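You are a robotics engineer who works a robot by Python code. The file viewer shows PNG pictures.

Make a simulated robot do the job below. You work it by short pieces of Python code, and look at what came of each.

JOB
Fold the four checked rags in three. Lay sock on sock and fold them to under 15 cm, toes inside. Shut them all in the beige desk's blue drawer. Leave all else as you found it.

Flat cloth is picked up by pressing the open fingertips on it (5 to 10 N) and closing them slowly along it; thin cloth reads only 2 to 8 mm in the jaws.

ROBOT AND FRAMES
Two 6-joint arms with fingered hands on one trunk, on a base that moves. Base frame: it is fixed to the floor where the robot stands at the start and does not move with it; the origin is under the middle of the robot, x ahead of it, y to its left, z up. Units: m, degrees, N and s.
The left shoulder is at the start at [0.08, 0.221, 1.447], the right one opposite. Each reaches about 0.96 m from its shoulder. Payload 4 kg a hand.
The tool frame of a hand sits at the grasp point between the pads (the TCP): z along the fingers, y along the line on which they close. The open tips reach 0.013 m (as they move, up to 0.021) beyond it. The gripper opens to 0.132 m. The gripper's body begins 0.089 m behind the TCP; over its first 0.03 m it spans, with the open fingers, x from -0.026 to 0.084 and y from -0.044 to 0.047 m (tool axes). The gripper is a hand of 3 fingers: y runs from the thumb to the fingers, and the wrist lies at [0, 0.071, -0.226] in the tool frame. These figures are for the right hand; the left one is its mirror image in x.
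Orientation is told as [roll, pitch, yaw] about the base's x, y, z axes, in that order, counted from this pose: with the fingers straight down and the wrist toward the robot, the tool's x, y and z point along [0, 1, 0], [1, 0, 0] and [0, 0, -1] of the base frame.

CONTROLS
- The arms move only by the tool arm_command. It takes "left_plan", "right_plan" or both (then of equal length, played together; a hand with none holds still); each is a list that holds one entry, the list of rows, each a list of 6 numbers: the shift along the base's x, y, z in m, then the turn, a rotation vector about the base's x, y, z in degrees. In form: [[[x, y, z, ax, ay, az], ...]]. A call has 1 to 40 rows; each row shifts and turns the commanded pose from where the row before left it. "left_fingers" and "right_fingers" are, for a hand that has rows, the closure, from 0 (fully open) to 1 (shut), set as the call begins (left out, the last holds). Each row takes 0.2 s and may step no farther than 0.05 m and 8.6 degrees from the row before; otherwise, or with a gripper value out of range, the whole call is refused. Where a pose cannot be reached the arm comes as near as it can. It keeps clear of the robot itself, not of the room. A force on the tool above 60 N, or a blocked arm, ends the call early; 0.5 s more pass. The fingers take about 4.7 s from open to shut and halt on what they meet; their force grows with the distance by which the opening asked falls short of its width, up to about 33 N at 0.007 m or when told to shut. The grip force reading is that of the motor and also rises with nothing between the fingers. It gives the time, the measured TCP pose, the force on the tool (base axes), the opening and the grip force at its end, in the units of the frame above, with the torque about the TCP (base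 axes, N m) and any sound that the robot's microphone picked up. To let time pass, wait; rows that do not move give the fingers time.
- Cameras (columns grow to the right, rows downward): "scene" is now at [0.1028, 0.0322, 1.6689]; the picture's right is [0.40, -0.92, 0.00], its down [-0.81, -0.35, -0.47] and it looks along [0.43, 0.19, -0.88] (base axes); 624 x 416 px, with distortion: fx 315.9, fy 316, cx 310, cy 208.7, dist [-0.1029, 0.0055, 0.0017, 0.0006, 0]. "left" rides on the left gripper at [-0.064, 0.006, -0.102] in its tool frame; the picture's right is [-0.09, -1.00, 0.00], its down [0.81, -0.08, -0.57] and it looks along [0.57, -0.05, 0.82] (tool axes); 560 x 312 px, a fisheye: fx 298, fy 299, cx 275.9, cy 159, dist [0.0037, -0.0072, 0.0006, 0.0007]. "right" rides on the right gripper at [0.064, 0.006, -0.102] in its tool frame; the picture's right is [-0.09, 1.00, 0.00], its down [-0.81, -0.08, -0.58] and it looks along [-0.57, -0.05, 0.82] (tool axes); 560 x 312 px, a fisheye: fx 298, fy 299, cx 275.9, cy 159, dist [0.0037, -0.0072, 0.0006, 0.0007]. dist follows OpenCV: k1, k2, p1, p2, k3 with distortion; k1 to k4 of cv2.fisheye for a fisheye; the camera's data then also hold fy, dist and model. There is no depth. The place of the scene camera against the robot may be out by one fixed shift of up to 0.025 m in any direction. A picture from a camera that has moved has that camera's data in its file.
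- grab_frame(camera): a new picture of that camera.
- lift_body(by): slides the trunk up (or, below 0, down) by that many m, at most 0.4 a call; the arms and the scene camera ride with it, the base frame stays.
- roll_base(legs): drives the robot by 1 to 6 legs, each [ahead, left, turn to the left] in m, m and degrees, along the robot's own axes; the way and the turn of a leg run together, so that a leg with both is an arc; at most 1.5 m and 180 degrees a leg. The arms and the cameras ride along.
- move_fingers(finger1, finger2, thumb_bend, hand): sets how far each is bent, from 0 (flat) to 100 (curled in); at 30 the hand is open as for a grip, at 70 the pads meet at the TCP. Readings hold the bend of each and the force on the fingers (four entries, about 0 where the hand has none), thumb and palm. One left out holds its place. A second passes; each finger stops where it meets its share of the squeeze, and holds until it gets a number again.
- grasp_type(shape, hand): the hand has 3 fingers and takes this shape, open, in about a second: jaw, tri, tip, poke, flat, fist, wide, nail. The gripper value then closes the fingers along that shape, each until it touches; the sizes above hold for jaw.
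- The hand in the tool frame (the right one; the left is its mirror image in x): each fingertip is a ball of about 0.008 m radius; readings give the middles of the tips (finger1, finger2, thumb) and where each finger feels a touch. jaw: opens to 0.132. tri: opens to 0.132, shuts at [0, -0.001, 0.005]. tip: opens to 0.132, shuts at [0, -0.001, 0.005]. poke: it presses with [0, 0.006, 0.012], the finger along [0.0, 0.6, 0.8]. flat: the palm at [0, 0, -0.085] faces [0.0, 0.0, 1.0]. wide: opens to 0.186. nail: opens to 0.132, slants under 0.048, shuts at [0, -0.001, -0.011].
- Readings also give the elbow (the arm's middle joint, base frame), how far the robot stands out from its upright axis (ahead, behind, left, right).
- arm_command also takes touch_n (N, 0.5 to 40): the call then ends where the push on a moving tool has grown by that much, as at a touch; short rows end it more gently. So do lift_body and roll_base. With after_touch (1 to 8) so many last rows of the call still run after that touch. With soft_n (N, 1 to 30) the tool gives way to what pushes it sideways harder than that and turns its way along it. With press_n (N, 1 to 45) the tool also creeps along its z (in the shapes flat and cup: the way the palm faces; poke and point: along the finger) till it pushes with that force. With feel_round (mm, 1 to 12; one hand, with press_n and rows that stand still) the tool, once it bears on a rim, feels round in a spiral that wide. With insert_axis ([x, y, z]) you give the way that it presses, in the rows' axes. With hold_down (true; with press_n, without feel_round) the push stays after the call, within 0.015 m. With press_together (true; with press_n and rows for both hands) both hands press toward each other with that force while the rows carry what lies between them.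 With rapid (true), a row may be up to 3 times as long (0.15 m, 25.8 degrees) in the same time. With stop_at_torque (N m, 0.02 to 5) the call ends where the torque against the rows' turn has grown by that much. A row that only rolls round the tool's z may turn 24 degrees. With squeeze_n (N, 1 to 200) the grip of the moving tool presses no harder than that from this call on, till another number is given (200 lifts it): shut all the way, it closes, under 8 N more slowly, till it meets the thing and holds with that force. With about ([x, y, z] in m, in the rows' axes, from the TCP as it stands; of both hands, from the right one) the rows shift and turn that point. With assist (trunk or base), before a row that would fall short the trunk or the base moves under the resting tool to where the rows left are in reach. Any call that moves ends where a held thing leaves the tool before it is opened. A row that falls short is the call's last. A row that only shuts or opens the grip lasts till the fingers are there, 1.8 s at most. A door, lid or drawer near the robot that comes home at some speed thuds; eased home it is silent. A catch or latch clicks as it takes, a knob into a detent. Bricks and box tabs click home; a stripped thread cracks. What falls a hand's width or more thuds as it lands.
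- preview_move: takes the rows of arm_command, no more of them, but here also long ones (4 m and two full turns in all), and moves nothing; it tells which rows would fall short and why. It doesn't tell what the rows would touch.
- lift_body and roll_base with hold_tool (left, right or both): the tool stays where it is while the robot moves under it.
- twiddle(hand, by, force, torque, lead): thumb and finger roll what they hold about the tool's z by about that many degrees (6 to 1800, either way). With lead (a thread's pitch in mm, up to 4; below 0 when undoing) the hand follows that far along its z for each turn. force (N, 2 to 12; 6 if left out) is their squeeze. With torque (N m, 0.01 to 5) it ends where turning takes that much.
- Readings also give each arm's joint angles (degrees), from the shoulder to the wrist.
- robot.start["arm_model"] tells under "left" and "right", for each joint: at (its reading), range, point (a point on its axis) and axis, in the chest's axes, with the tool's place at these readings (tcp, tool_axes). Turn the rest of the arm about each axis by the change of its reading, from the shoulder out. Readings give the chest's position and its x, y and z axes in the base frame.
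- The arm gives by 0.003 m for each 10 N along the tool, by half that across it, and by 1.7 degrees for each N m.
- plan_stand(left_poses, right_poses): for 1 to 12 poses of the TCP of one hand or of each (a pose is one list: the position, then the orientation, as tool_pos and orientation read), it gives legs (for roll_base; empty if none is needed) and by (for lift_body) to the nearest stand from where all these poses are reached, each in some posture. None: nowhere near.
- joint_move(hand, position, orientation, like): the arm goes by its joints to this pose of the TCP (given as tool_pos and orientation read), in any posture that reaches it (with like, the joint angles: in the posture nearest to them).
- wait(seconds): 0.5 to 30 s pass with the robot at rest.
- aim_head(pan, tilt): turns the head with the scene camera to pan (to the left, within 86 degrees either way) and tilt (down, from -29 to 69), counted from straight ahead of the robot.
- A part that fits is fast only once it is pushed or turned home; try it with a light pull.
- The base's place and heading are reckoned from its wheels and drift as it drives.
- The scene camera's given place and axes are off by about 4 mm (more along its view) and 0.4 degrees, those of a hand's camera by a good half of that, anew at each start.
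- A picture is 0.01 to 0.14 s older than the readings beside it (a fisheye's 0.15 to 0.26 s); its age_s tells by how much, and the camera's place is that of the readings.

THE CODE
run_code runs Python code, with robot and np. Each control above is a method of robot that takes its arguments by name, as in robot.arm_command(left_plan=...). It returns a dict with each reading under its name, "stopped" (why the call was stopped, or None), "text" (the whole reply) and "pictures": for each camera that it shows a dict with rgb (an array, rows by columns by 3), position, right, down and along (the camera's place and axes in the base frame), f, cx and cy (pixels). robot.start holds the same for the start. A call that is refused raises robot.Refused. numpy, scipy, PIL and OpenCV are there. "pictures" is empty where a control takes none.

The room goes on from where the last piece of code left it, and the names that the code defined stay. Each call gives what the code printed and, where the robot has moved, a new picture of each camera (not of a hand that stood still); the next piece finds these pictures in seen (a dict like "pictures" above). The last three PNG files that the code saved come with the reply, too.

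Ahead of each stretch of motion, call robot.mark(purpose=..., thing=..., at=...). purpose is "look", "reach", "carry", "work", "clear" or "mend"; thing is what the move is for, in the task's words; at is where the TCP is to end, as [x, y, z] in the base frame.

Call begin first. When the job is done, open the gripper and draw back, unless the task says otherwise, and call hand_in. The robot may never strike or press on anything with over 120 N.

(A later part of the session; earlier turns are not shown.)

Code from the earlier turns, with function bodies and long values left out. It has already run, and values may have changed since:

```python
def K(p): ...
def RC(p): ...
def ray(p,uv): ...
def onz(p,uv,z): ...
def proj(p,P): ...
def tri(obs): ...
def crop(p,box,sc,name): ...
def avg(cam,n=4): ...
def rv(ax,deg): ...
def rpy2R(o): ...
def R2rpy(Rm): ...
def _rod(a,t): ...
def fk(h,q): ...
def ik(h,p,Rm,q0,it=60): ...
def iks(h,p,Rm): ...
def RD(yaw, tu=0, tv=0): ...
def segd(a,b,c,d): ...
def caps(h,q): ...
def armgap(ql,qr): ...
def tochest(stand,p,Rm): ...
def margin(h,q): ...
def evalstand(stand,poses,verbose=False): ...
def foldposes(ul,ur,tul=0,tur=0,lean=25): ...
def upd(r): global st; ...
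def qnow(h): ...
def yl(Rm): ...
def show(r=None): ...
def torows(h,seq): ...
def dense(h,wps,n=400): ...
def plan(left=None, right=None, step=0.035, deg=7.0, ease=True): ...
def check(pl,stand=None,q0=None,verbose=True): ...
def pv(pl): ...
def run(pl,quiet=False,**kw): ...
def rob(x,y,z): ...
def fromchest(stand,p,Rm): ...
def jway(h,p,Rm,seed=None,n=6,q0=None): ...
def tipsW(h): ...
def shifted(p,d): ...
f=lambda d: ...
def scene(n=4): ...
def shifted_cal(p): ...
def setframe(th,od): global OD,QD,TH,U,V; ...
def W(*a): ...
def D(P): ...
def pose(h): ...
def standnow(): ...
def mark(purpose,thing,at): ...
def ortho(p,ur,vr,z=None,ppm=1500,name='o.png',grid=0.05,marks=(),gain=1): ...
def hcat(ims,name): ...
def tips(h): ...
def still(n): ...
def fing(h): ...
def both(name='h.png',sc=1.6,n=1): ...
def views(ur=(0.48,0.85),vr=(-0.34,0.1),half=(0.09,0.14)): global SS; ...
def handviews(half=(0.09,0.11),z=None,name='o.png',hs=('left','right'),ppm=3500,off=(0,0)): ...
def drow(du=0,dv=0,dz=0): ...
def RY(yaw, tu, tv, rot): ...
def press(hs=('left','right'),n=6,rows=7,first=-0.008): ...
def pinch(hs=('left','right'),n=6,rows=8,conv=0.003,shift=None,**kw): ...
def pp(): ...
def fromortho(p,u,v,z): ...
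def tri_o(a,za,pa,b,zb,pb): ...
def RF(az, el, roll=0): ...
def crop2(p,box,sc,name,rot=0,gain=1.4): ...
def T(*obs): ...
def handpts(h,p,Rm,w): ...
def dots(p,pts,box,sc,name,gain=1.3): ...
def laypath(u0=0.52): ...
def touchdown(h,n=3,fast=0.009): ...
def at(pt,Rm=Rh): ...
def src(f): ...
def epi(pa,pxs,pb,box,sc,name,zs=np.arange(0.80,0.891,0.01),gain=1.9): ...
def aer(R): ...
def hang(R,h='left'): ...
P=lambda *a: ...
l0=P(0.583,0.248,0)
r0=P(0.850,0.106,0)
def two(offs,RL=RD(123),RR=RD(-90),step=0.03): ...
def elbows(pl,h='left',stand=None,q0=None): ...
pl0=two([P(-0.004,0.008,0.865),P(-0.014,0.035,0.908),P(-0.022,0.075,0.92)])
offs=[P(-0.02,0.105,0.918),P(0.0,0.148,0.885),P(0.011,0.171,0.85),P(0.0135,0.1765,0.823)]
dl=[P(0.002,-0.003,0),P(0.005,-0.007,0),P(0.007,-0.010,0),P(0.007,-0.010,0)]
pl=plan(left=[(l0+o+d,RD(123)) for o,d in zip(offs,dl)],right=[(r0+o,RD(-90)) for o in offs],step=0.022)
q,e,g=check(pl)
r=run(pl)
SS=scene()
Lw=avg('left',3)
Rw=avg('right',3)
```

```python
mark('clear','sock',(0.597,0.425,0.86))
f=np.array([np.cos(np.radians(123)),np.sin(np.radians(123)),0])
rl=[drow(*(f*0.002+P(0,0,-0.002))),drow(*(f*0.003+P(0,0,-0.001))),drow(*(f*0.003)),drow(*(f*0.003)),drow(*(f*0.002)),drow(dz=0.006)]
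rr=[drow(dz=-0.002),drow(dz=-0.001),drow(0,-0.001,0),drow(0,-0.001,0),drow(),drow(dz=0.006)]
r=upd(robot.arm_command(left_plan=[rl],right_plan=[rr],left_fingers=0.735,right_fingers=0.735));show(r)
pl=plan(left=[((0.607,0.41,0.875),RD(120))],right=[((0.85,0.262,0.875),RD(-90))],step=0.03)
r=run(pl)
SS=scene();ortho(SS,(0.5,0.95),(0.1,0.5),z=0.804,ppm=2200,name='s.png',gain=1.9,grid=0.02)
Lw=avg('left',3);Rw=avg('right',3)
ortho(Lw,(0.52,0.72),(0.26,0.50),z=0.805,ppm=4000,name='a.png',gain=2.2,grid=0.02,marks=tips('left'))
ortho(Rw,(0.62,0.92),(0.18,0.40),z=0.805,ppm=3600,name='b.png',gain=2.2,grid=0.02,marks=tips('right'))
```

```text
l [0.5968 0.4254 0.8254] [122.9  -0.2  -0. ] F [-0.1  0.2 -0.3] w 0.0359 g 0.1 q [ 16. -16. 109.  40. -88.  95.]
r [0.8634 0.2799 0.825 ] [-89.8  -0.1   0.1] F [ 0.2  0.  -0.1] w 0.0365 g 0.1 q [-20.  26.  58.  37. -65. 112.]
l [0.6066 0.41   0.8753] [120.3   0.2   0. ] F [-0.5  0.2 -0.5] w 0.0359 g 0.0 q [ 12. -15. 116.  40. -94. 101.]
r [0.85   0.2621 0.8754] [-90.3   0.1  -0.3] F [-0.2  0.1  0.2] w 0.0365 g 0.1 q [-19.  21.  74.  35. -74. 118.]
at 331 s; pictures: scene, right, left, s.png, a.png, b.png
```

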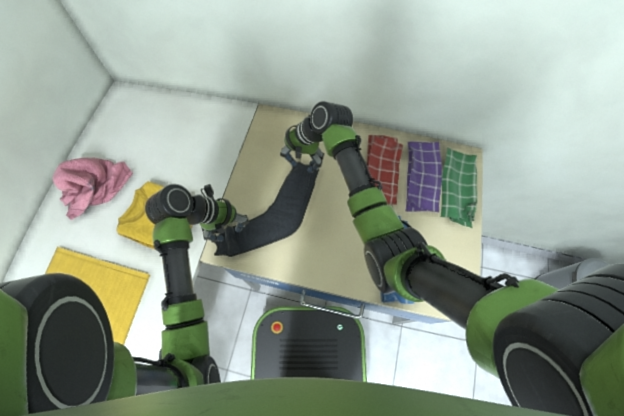

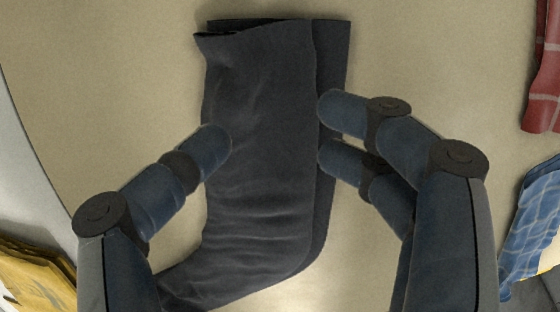

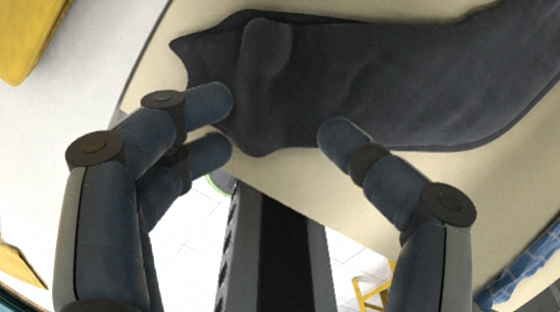

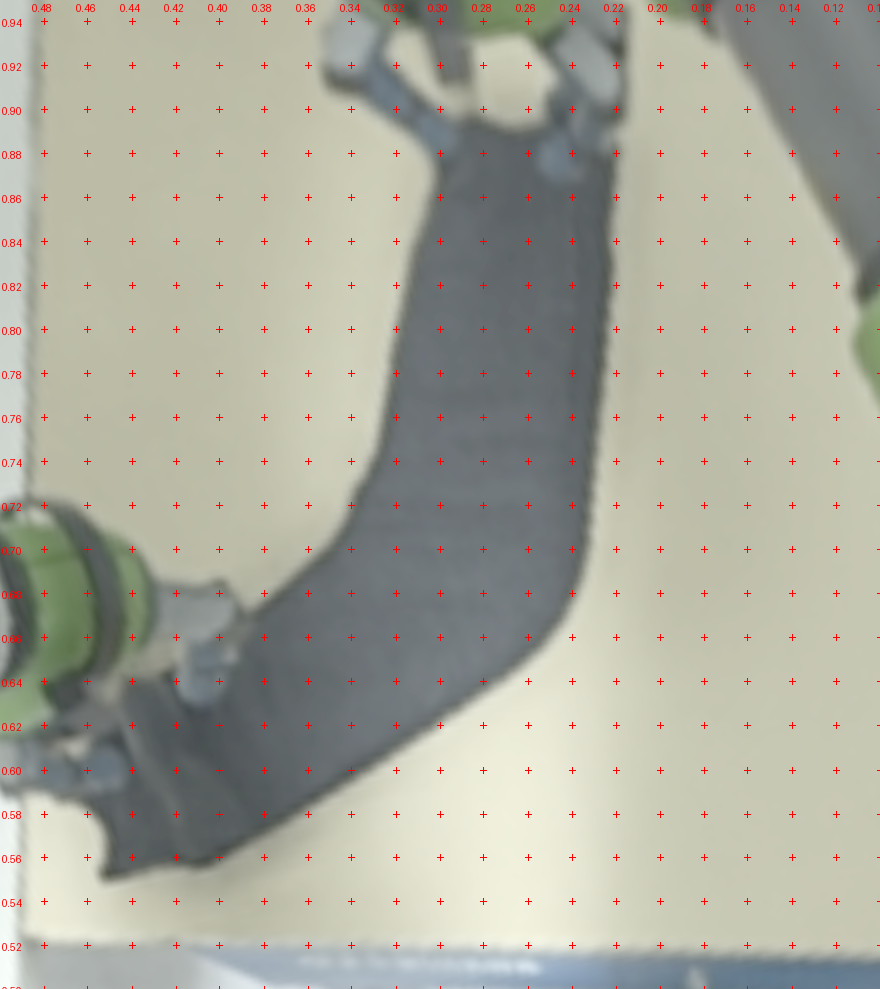

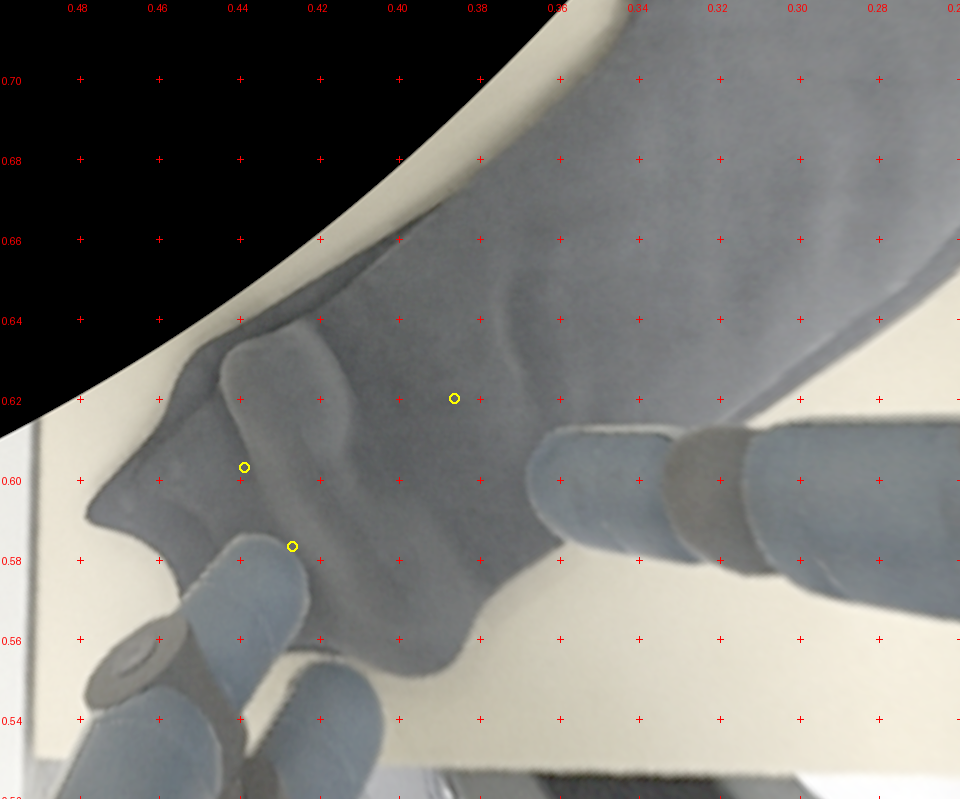

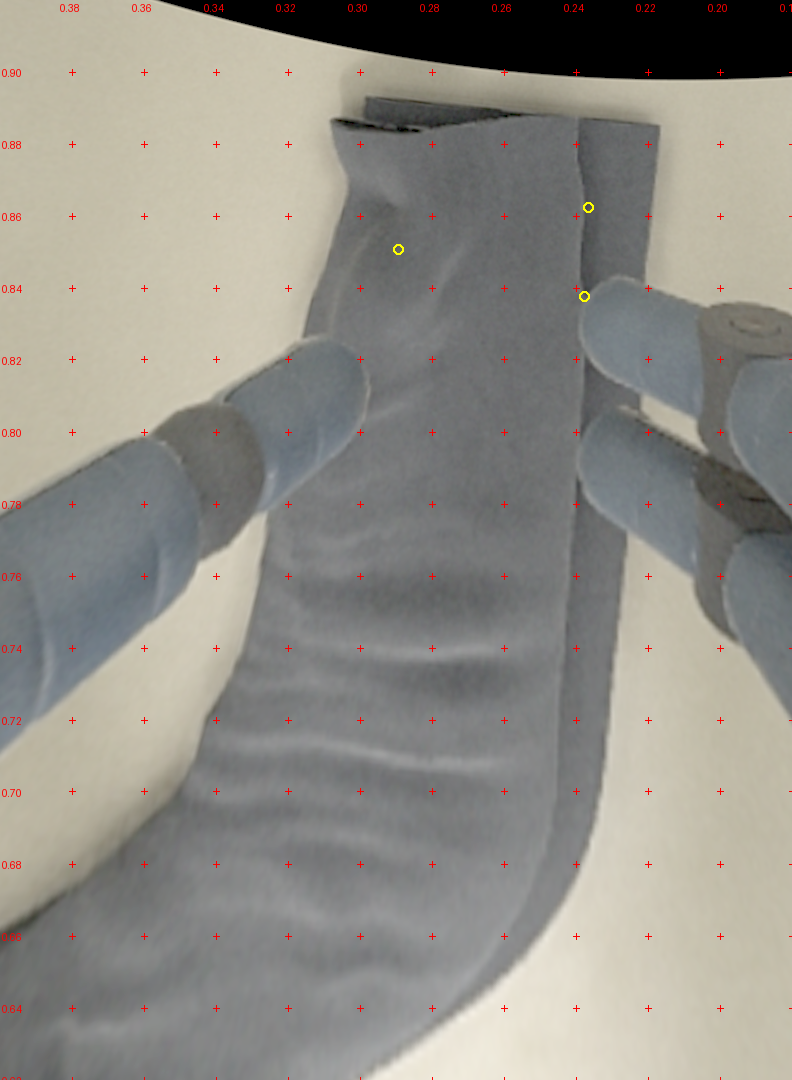

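```python
def RL_(yaw,az,lean):
    # yaw, then lean the wrist toward azimuth az by lean
    a=np.radians(az);return rv([-np.sin(a),np.cos(a),0],lean)@RD(yaw)
print((RL_(0,0,20)-RD(0,20,0)).round(3).any(),(RL_(0,90,20)-RD(0,0,20)).round(3).any())
stand=standnow()
def test(h,p,R,seed=None):
    q,e=ik(h,*tochest(stand,np.array(p),R),qnow(h) if seed is None else seed)
    return ('%3d'%margin(h,q) if e<1e-3 else '  x')+'/%.2f'%abs(fk(h,q)[2][2][1])
for h,yaws in (('right',(-148,-135,-120,-105)),('left',(32,45,60,75,90))):
    for y in yaws:
        print(h,y,'toe',test(h,(0.59,0.435,0.82),RD(y)),'top',test(h,(0.62,0.385,0.89),RL_(y,-58,30)),'end',[test(h,(0.665,0.315,0.835),RL_(y,-58,l)) for l in (30,45,60)],
              'stub',test(h,(0.635,0.36,0.82),RD(y)),'stub end',[test(h,(0.755,0.277,0.84),RL_(y+52,-6,l)) for l in (0,20,40)])
for y in (122,110,100):
    print('left along',y,test('left',(0.635,0.36,0.82),RD(y)),[test('left',(0.755,0.277,0.84),RL_(y+52,-6,l)) for l in (0,20,40)])
print('cuff',test('right',(0.865,0.265,0.82),RD(-96)),[test('right',(0.70,0.283,0.85),RL_(-96,174,l)) for l in (30,45,60)],test('left',(0.865,0.265,0.82),RD(84)),[test('left',(0.70,0.283,0.85),RL_(84,174,l)) for l in (30,45,60)])
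```

```text
False False
right -148 toe   x/0.05 top   x/0.18 end ['  x/0.21', '  x/0.21', ' 10/0.21'] stub   x/0.13 stub end [' 41/0.18', ' 38/0.16', ' 33/0.15']
right -135 toe   x/0.08 top   x/0.19 end ['  x/0.21', ' 15/0.21', ' 31/0.21'] stub   x/0.15 stub end [' 42/0.17', ' 32/0.16', ' 23/0.15']
right -120 toe   x/0.10 top   1/0.19 end [' 22/0.21', ' 38/0.21', ' 51/0.21'] stub   x/0.16 stub end [' 33/0.17', ' 25/0.16', '  x/0.14']
right -105 toe   x/0.11 top  25/0.19 end [' 43/0.21', ' 56/0.21', ' 47/0.20'] stub  10/0.16 stub end [' 24/0.16', ' 17/0.15', '  x/0.13']
left 32 toe   x/0.22 top   x/0.20 end ['  x/0.16', '  x/0.13', '  x/0.07'] stub   x/0.22 stub end [' 19/0.20', ' 10/0.17', '  x/0.14']
left 45 toe   x/0.22 top   x/0.20 end ['  x/0.17', '  x/0.14', '  0/0.08'] stub   x/0.22 stub end [' 27/0.20', ' 17/0.18', ' 19/0.15']
left 60 toe   x/0.22 top   x/0.21 end ['  x/0.18', '  x/0.15', '  x/0.11'] stub   x/0.22 stub end [' 36/0.20', ' 24/0.18', ' 20/0.16']
left 75 toe   x/0.22 top   x/0.21 end ['  2/0.19', '  0/0.16', '  1/0.12'] stub   6/0.22 stub end [' 45/0.21', ' 30/0.18', ' 24/0.16']
left 90 toe   5/0.21 top   x/0.21 end [' 10/0.19', '  7/0.17', '  6/0.13'] stub  14/0.22 stub end [' 29/0.21', ' 22/0.18', ' 19/0.16']
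left along 122  35/0.22 ['  x/0.21', '  x/0.18', '  x/0.15']
left along 110  27/0.22 ['  3/0.21', '  1/0.18', '  0/0.15']
left along 100  21/0.22 [' 17/0.21', ' 11/0.18', '  9/0.15']
cuff  52/0.16 [' 23/0.22', '  6/0.23', '  x/0.22']  30/0.16 [' 40/0.23', ' 41/0.24', ' 41/0.23']
at 331 s; pictures: none, as the robot has not moved
```

```python
mark('reach','socks (toes)',(0.592,0.430,0.817))
pl=plan(left=[((0.592,0.430,0.836),RD(122))],step=0.03);check(pl)
r=run(pl,quiet=True)
r=press(hs=('left',),n=7,first=-0.012)
Lw=avg('left',3);crop2(Lw,(100,0,460,260),3,'a.png',gain=2.2)
mark('work','socks (fold the toes in)',(0.662,0.317,0.832))
r=pinch(hs=('left',),n=7,squeeze_n=10)
Lw=avg('left',3);crop2(Lw,(100,0,460,260),3,'b.png',gain=2.2)
```

```text
rows 3 {'left': {'margin': 21, 'err': 0.0, 'jump': 4, 'q': [17.0, -16.0, 110.0, 40.0, -91.0, 94.0]}} gap 0.199 max u 0.677
l [0.5928 0.4294 0.8165] [121.8  -0.3   0.3] F [-1.2  0.2  8. ] w 0.0353 g 0.1 q [ 17. -16. 107.  40. -89.  92.]
r [0.85   0.2619 0.8758] [-90.3   0.1  -0.3] F [-0.3  0.   0.2] w 0.0365 g 0.0 q [-19.  21.  74.  35. -74. 118.]
l [0.5928 0.4297 0.8169] [121.8  -0.4   0.2] F [ 0.4 -0.1  6.6] w 0.0 g 9.8 q [ 17. -16. 107.  40. -89.  92.]
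r [0.8501 0.2619 0.8759] [-90.3   0.1  -0.3] F [-0.1  0.1  0.1] w 0.0365 g 0.0 q [-19.  21.  74.  35. -74. 118.]
at 338 s; pictures: scene, left, a.png, b.png
```

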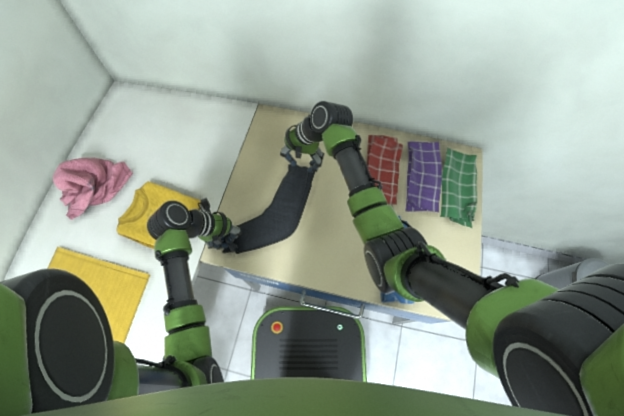

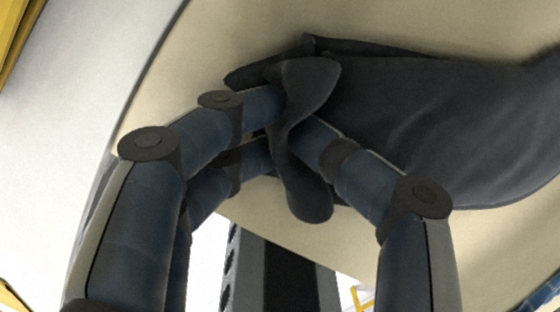

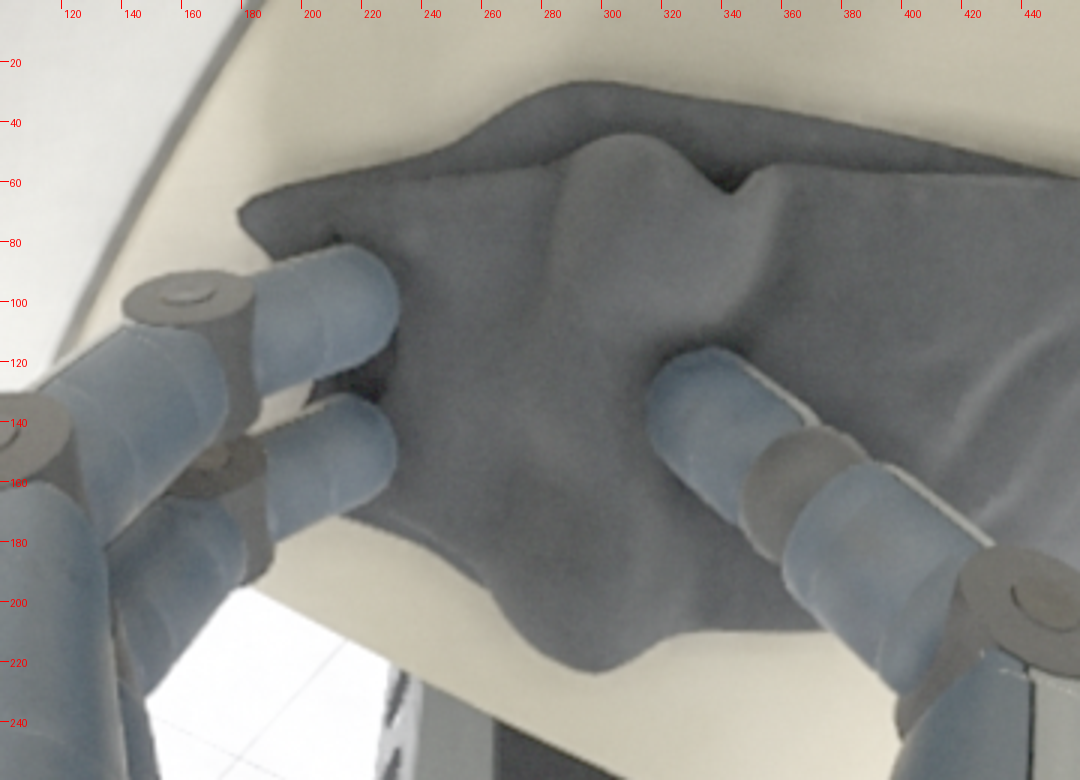

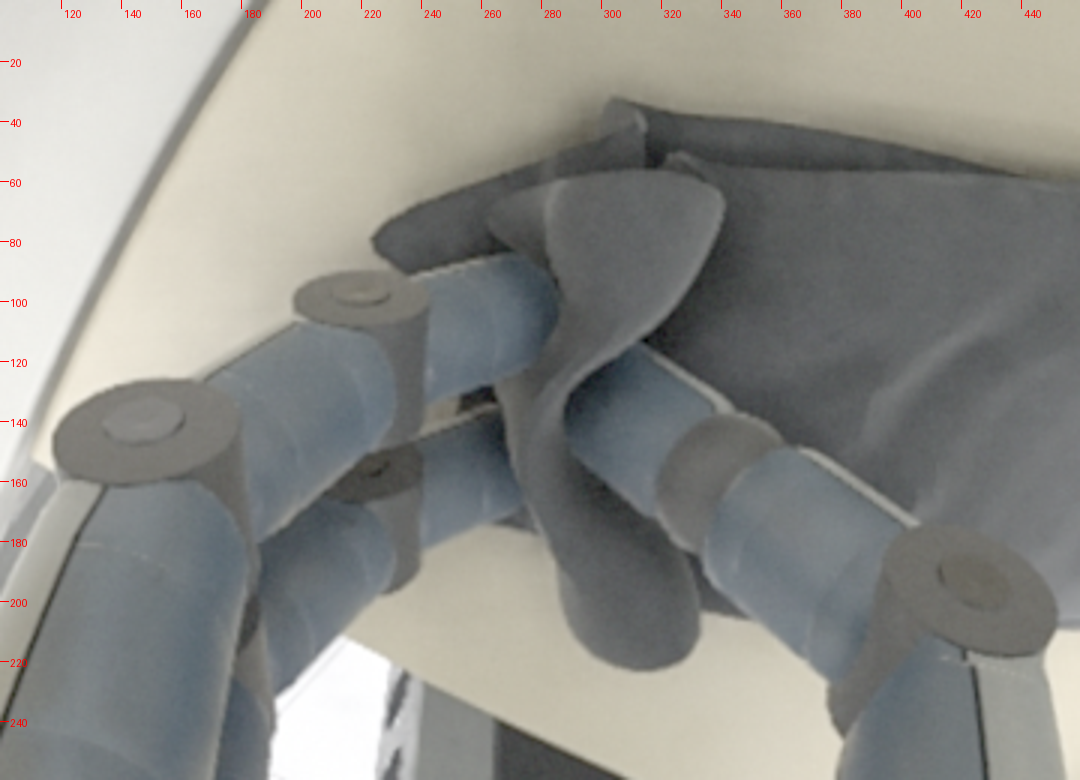

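```python
SS=scene();ortho(SS,(0.5,0.95),(0.15,0.5),z=0.804,ppm=2000,name='a.png',gain=1.9,grid=0.02)
f=np.array([np.cos(np.radians(122)),np.sin(np.radians(122)),0]);t0=P(0.5928,0.4297,0)
pl=plan(left=[(t0-0.012*f+P(0,0,0.85),RL_(122,-58,4)),(t0-0.04*f+P(0,0,0.871),RL_(122,-58,10)),(t0-0.068*f+P(0,0,0.873),RL_(122,-58,16))],step=0.02)
q,e,g=check(pl);r=pv(pl)
if e<1e-3 and 'every row' in r['text']:
    r=run(pl)
    SS=scene();ortho(SS,(0.5,0.95),(0.15,0.5),z=0.804,ppm=2000,name='s.png',gain=1.9,grid=0.02)
    Lw=avg('left',3);crop2(Lw,(60,0,560,300),2.6,'b.png',gain=2.2)
```

```text
rows 6 {'left': {'margin': 24, 'err': 0.0, 'jump': 7, 'q': [-8.0, -11.0, 113.0, 21.0, -91.0, 120.0]}} gap 0.129 max u 0.717
every row is in reach
left fingertips at the last pose, as now bent (base frame): [[0.449, 0.592, 0.865], [0.435, 0.572, 0.866], [0.456, 0.572, 0.862]]
l [0.6284 0.3722 0.8703] [121.    8.7 -13.7] F [-0.2  0.6 -0.4] w 0.0 g 9.6 q [ -8. -11. 113.  21. -90. 120.]
r [0.8504 0.262  0.8758] [-90.3   0.1  -0.3] F [-0.2  0.1  0. ] w 0.0365 g 0.1 q [-19.  21.  74.  35. -74. 118.]
at 340 s; pictures: scene, left, a.png, s.png, b.png
```

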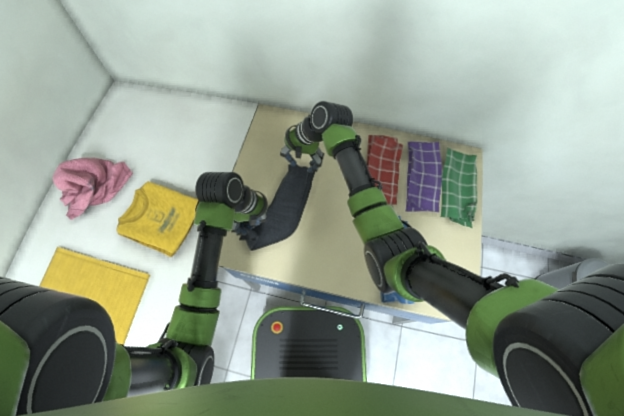

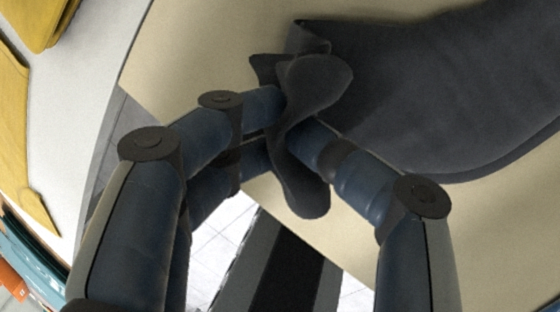

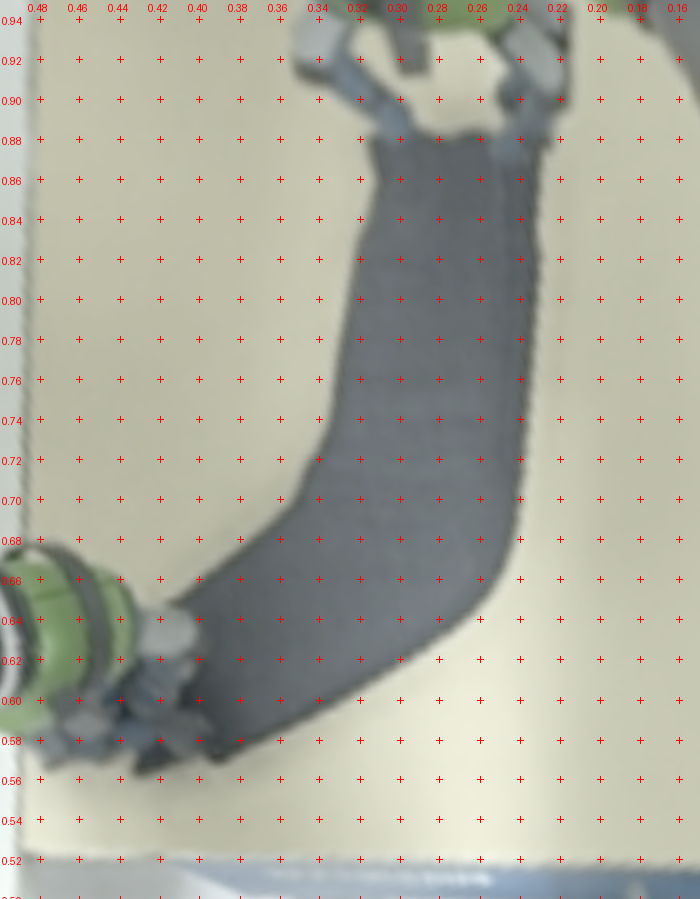

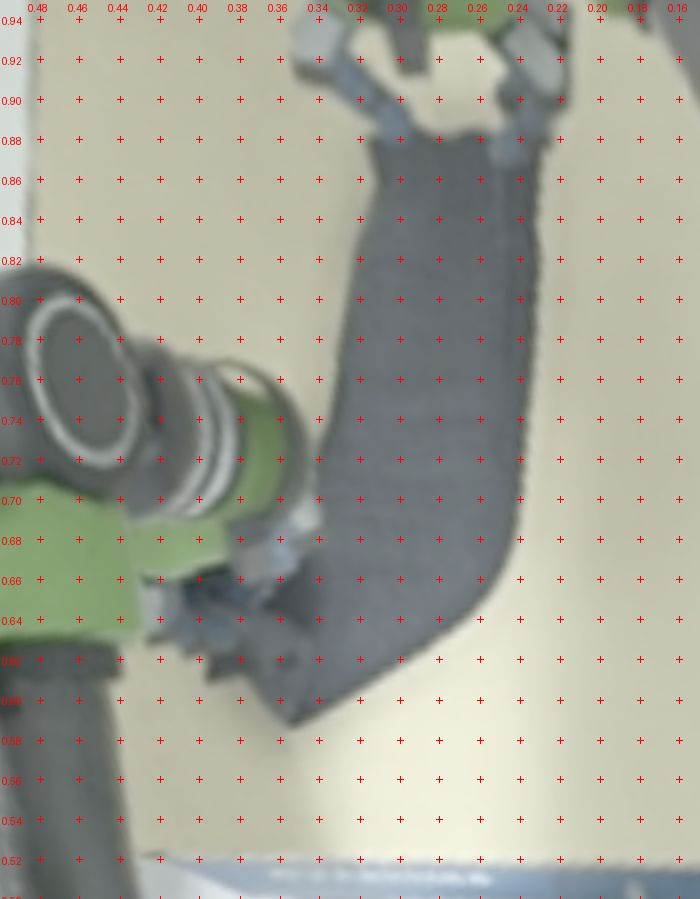

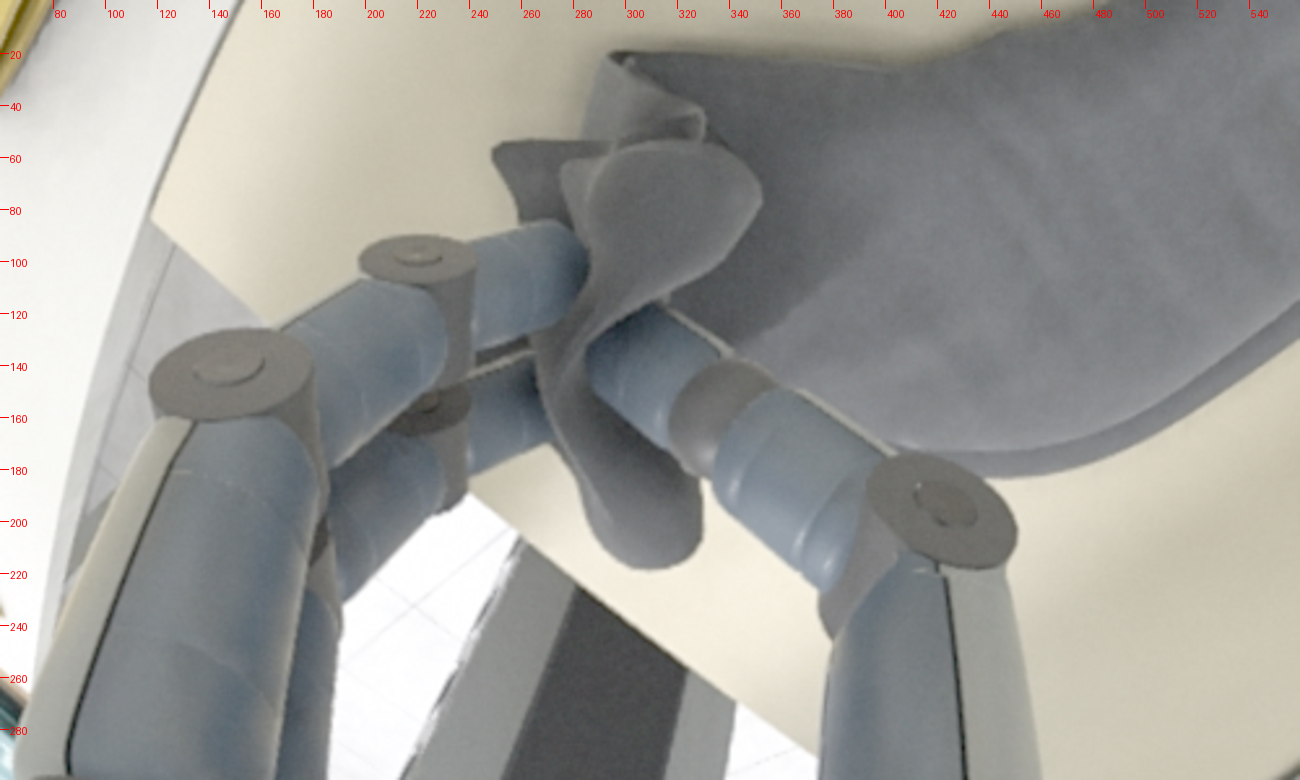

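```python
pl=plan(left=[((0.644,0.343,0.858),RL_(121,-59,21)),((0.654,0.324,0.829),RL_(120,-60,25))],step=0.018)
q,e,g=check(pl);r=pv(pl)
if e<1e-3 and 'every row' in r['text']:
    r=run(pl)
    Lw=avg('left',3);crop2(Lw,(60,0,560,300),2.6,'a.png',gain=2.2)
    SS=scene();ortho(SS,(0.5,0.95),(0.15,0.5),z=0.804,ppm=2000,name='s.png',gain=1.9,grid=0.02)
    Rw=avg('right',3);crop2(Rw,(60,150,400,312),4,'b.png',gain=2.2)
```

```text
rows 6 {'left': {'margin': 25, 'err': 0.0002, 'jump': 3, 'q': [-22.0, -4.0, 99.0, 12.0, -86.0, 129.0]}} gap 0.080 max u 0.750
every row is in reach
left fingertips at the last pose, as now bent (base frame): [[0.491, 0.556, 0.825], [0.476, 0.537, 0.826], [0.495, 0.538, 0.82]]
l [0.6538 0.3239 0.8288] [117.6  12.1 -22. ] F [-0.3  0.8  0.2] w 0.0 g 9.9 q [-22.  -4.  99.  12. -86. 130.]
r [0.8502 0.2619 0.8757] [-90.3   0.1  -0.3] F [-0.3 -0.1  0.2] w 0.0365 g 0.0 q [-19.  21.  74.  35. -74. 118.]
at 342 s; pictures: scene, left, a.png, s.png, b.png
```

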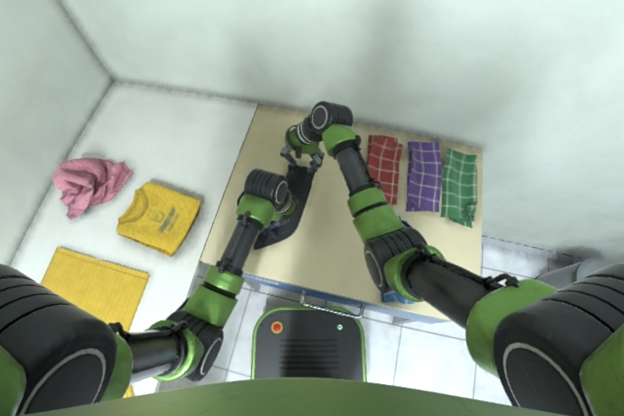

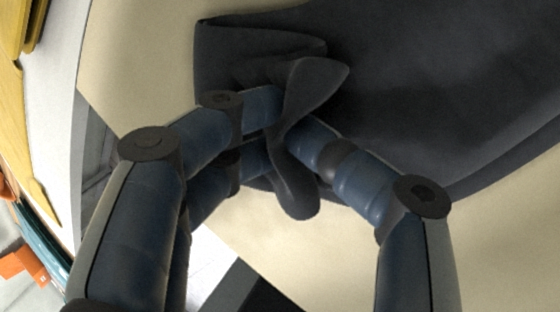

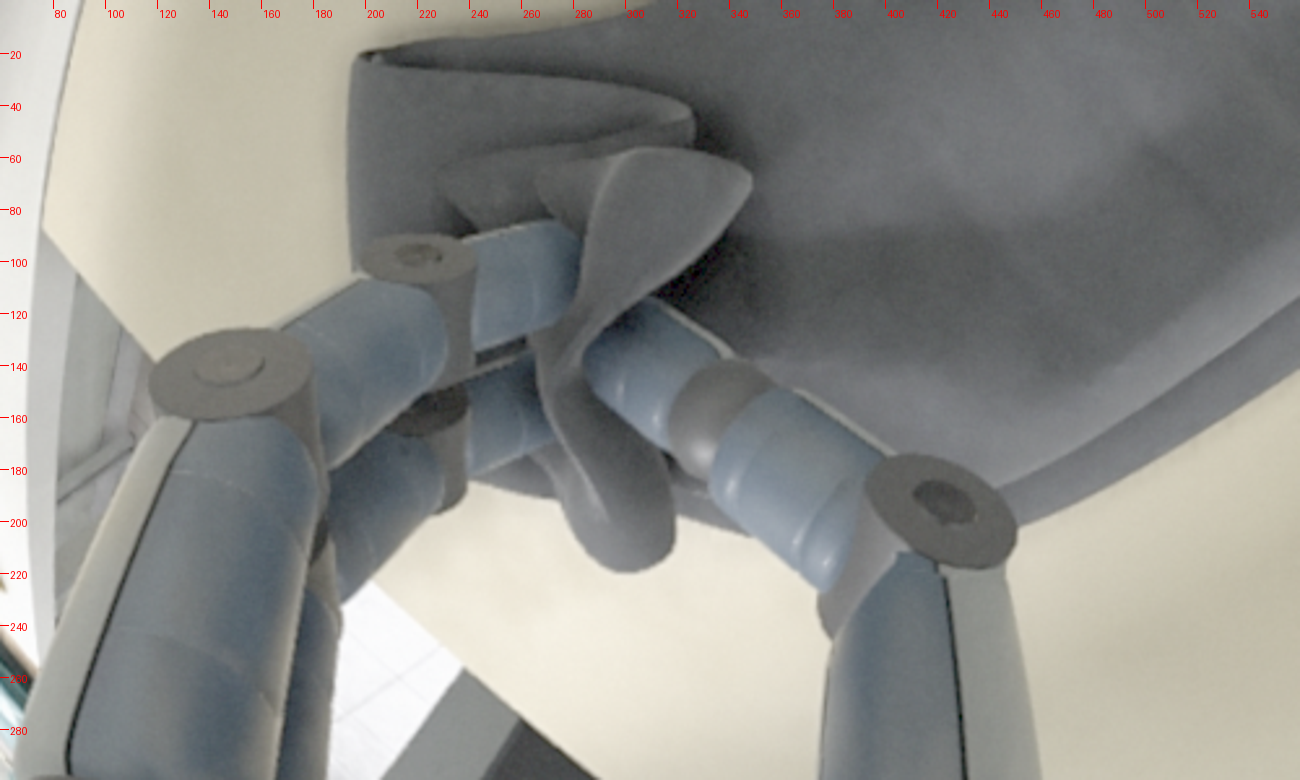

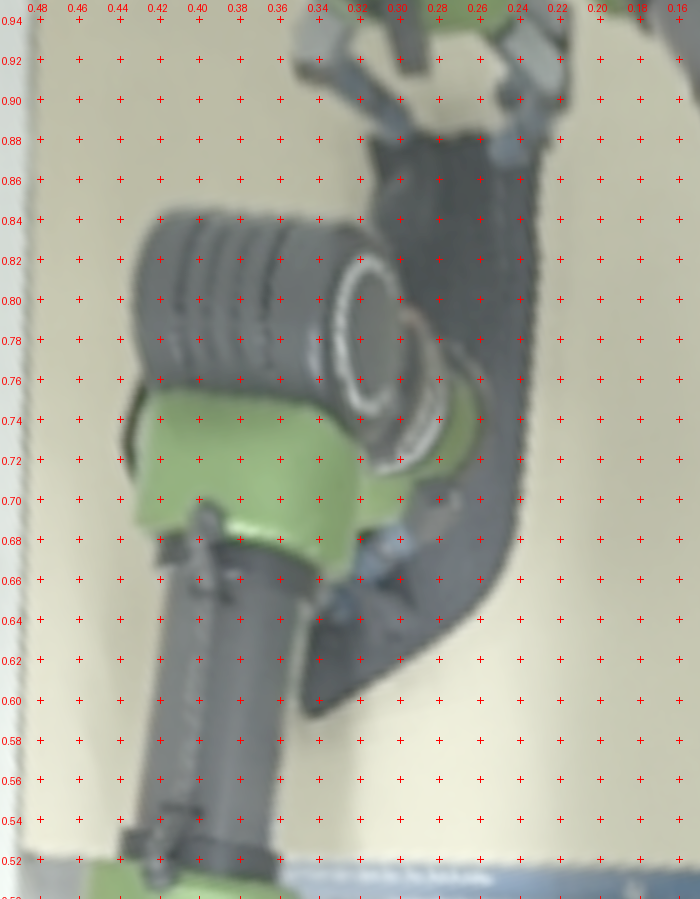

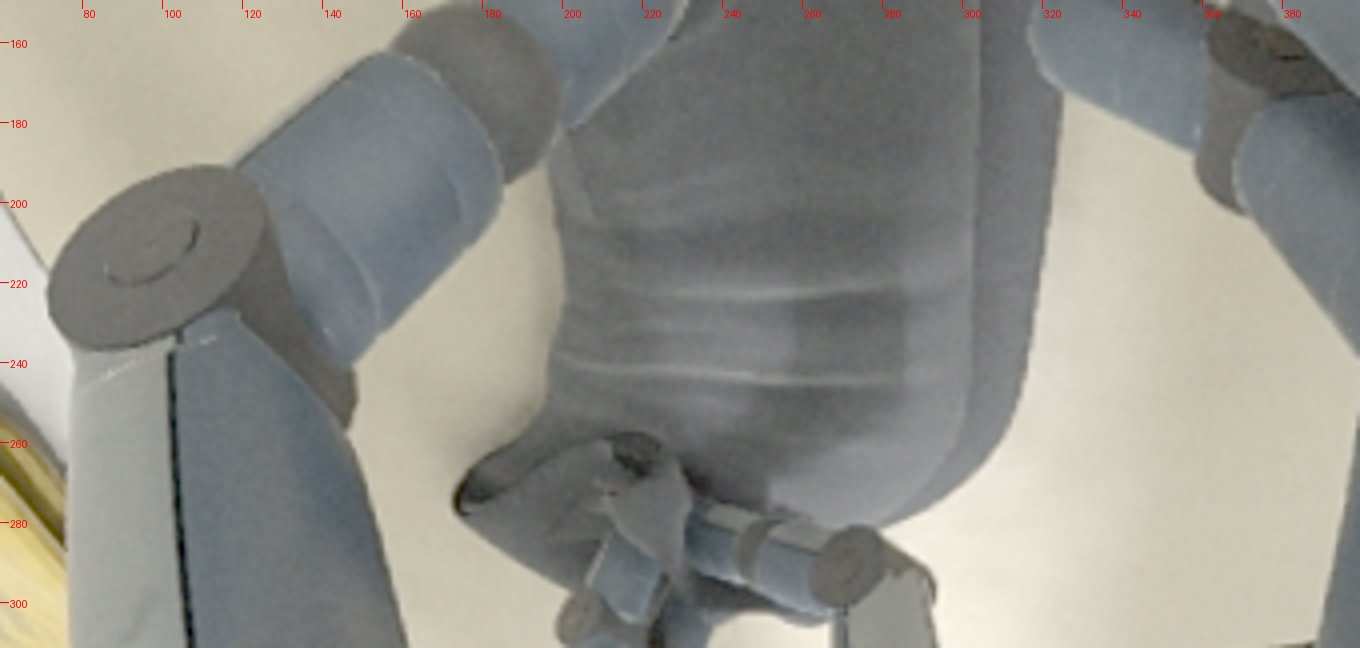

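```python
g_=-np.array([np.cos(np.radians(120)),np.sin(np.radians(120)),0])
mark('clear','socks (toes)',(0.64,0.35,0.88))
rl=[drow(*(g_*0.003)),drow(*(g_*0.004+P(0,0,0.001))),drow(*(g_*0.004+P(0,0,0.003))),drow(*(g_*0.004+P(0,0,0.005))),drow(*(g_*0.004+P(0,0,0.010)))]
r=upd(robot.arm_command(left_plan=[rl],left_fingers=0.735));show(r)
pl=plan(left=[((0.662,0.31,0.875),RL_(118,-60,16)),((0.645,0.345,0.882),RD(112))],step=0.03)
q,e,g=check(pl);r=pv(pl)
if e<1e-3 and 'every row' in r['text']:
    r=run(pl)
    Lw=avg('left',4);crop2(Lw,(130,0,480,200),4,'a.png',gain=2.4)
    ortho(Lw,(0.56,0.74),(0.22,0.44),z=0.808,ppm=5000,name='b.png',gain=2.4,grid=0.02,marks=tips('left'))
    Rw=avg('right',3);crop2(Rw,(60,150,400,312),4,'c.png',gain=2.2)
```

```text
l [0.6629 0.3079 0.8473] [117.6  12.1 -22. ] F [-0.1  0.9 -0.7] w 0.0334 g 0.1 q [-24.  -2. 100.  11. -88. 132.]
r [0.8502 0.2618 0.8758] [-90.3   0.1  -0.3] F [-0.3  0.1  0.2] w 0.0365 g 0.1 q [-19.  21.  74.  35. -74. 118.]
rows 5 {'left': {'margin': 23, 'err': 0.0001, 'jump': 8, 'q': [-2.0, -11.0, 113.0, 39.0, -92.0, 107.0]}} gap 0.065 max u 0.757
every row is in reach
left fingertips at the last pose, as now bent (base frame): [[0.463, 0.586, 0.876], [0.446, 0.57, 0.876], [0.491, 0.54, 0.878]]
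l [0.645  0.345  0.8818] [112.    0.   -0.3] F [-0.3  0.1 -0.1] w 0.0338 g 0.2 q [ -2. -11. 114.  39. -92. 107.]
r [0.8503 0.262  0.8757] [-90.3   0.1  -0.3] F [-0.1  0.1  0.1] w 0.0365 g 0.0 q [-19.  21.  74.  35. -74. 118.]
at 346 s; pictures: scene, left, a.png, b.png, c.png
```

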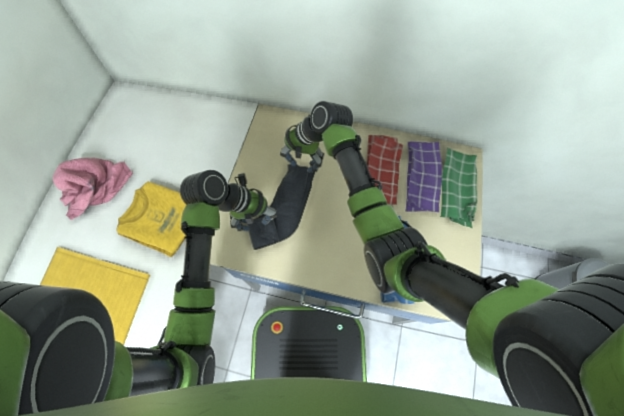

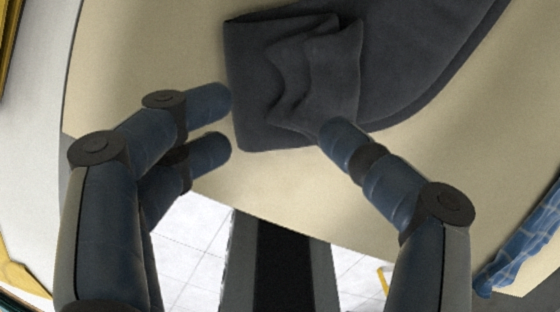

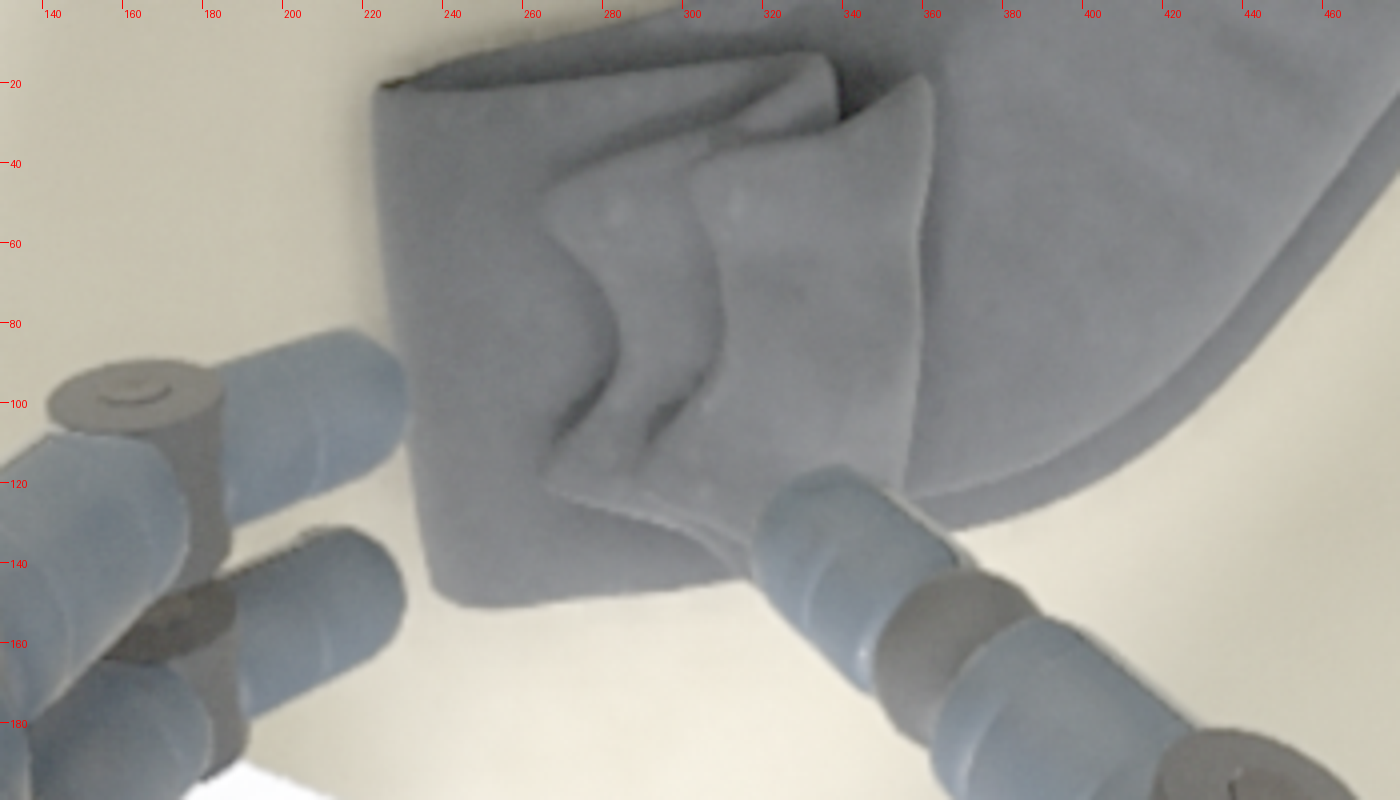

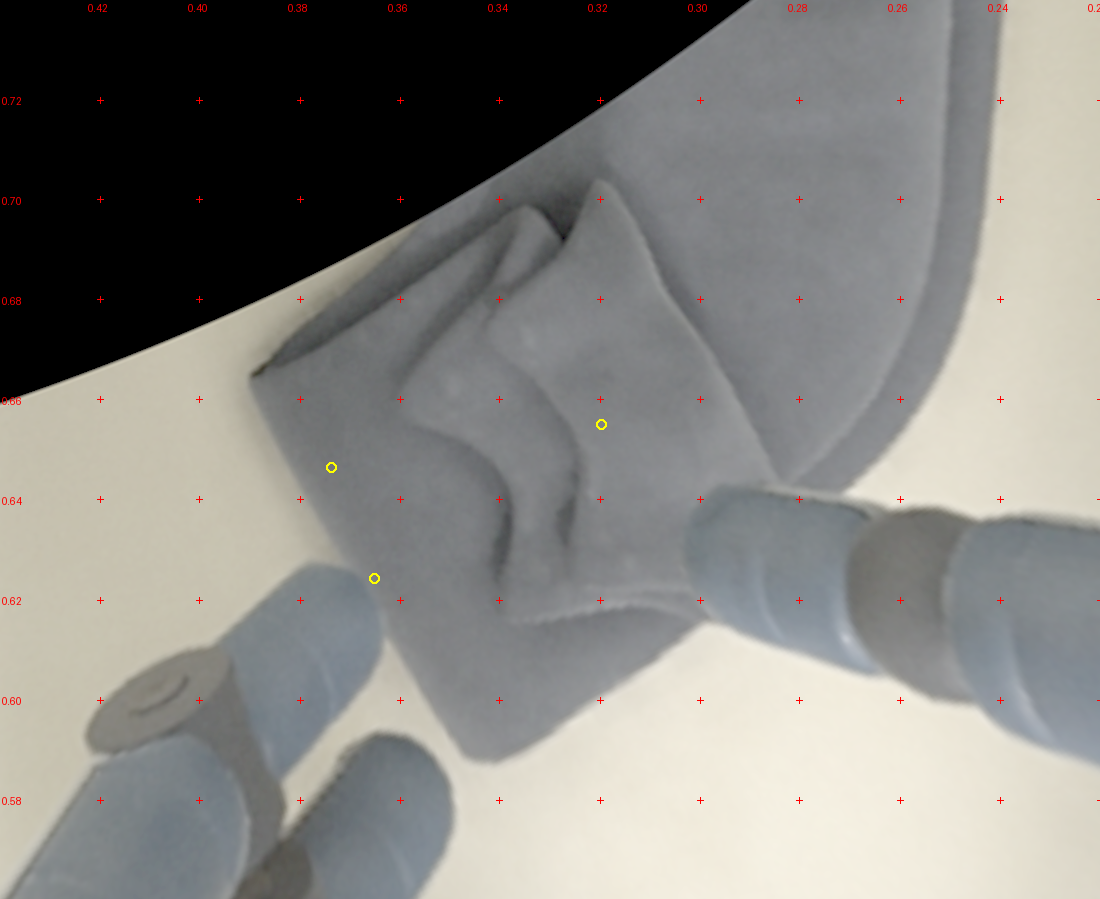

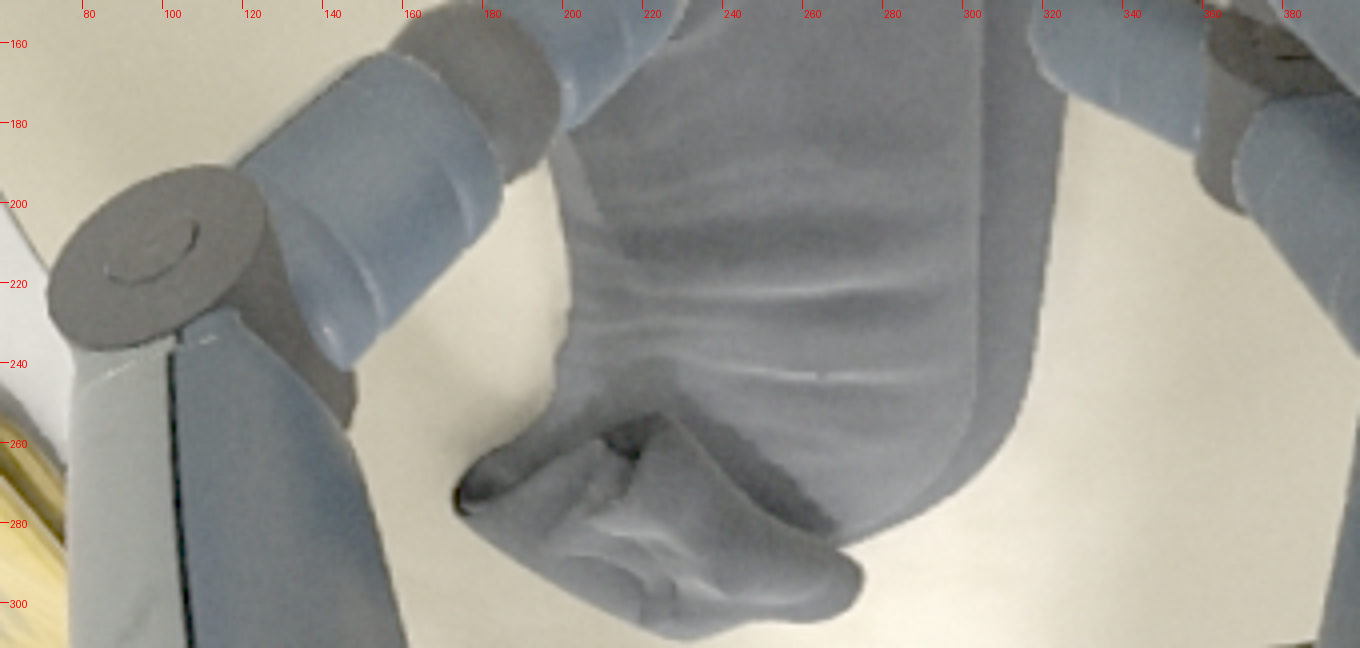

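```python
for y in (155,160,165,170):
    print(y,[test('left',(0.792,0.281,z),RD(y,0,tv)) for z in (0.82,0.9) for tv in (0,5,-5)])
pl=plan(left=[((0.72,0.32,0.895),RD(138)),((0.792,0.282,0.875),RD(160))],right=[((0.79,0.12,0.92),RD(-90,0,-5)),((0.72,0.02,0.93),RD(-90,0,-10))],step=0.035)
q,e,g=check(pl);r=pv(pl)
```

```text
155 [' 15/0.20', ' 19/0.20', ' 12/0.19', ' 12/0.20', ' 13/0.20', ' 10/0.19']
160 ['  8/0.20', ' 12/0.20', '  5/0.19', '  5/0.20', '  7/0.20', '  4/0.19']
165 ['  1/0.20', '  4/0.20', '  x/0.19', '  x/0.20', '  1/0.20', '  x/0.19']
170 ['  x/0.20', '  x/0.20', '  x/0.19', '  x/0.19', '  x/0.20', '  x/0.19']
rows 10 {'left': {'margin': 7, 'err': 0.0, 'jump': 8, 'q': [-19.0, 5.0, 95.0, 10.0, -61.0, 165.0]}, 'right': {'margin': 12, 'err': 0.0, 'jump': 7, 'q': [15.0, -10.0, 118.0, 52.0, -103.0, 102.0]}} gap 0.115 max u 0.932
every row is in reach
left fingertips at the last pose, as now bent (base frame): [[0.606, 0.566, 0.869], [0.607, 0.542, 0.869], [0.659, 0.555, 0.872]]
right fingertips at the last pose, as now bent (base frame): [[0.68, 0.266, 0.921], [0.658, 0.257, 0.921], [0.651, 0.309, 0.931]]
at 346 s; pictures: scene
```

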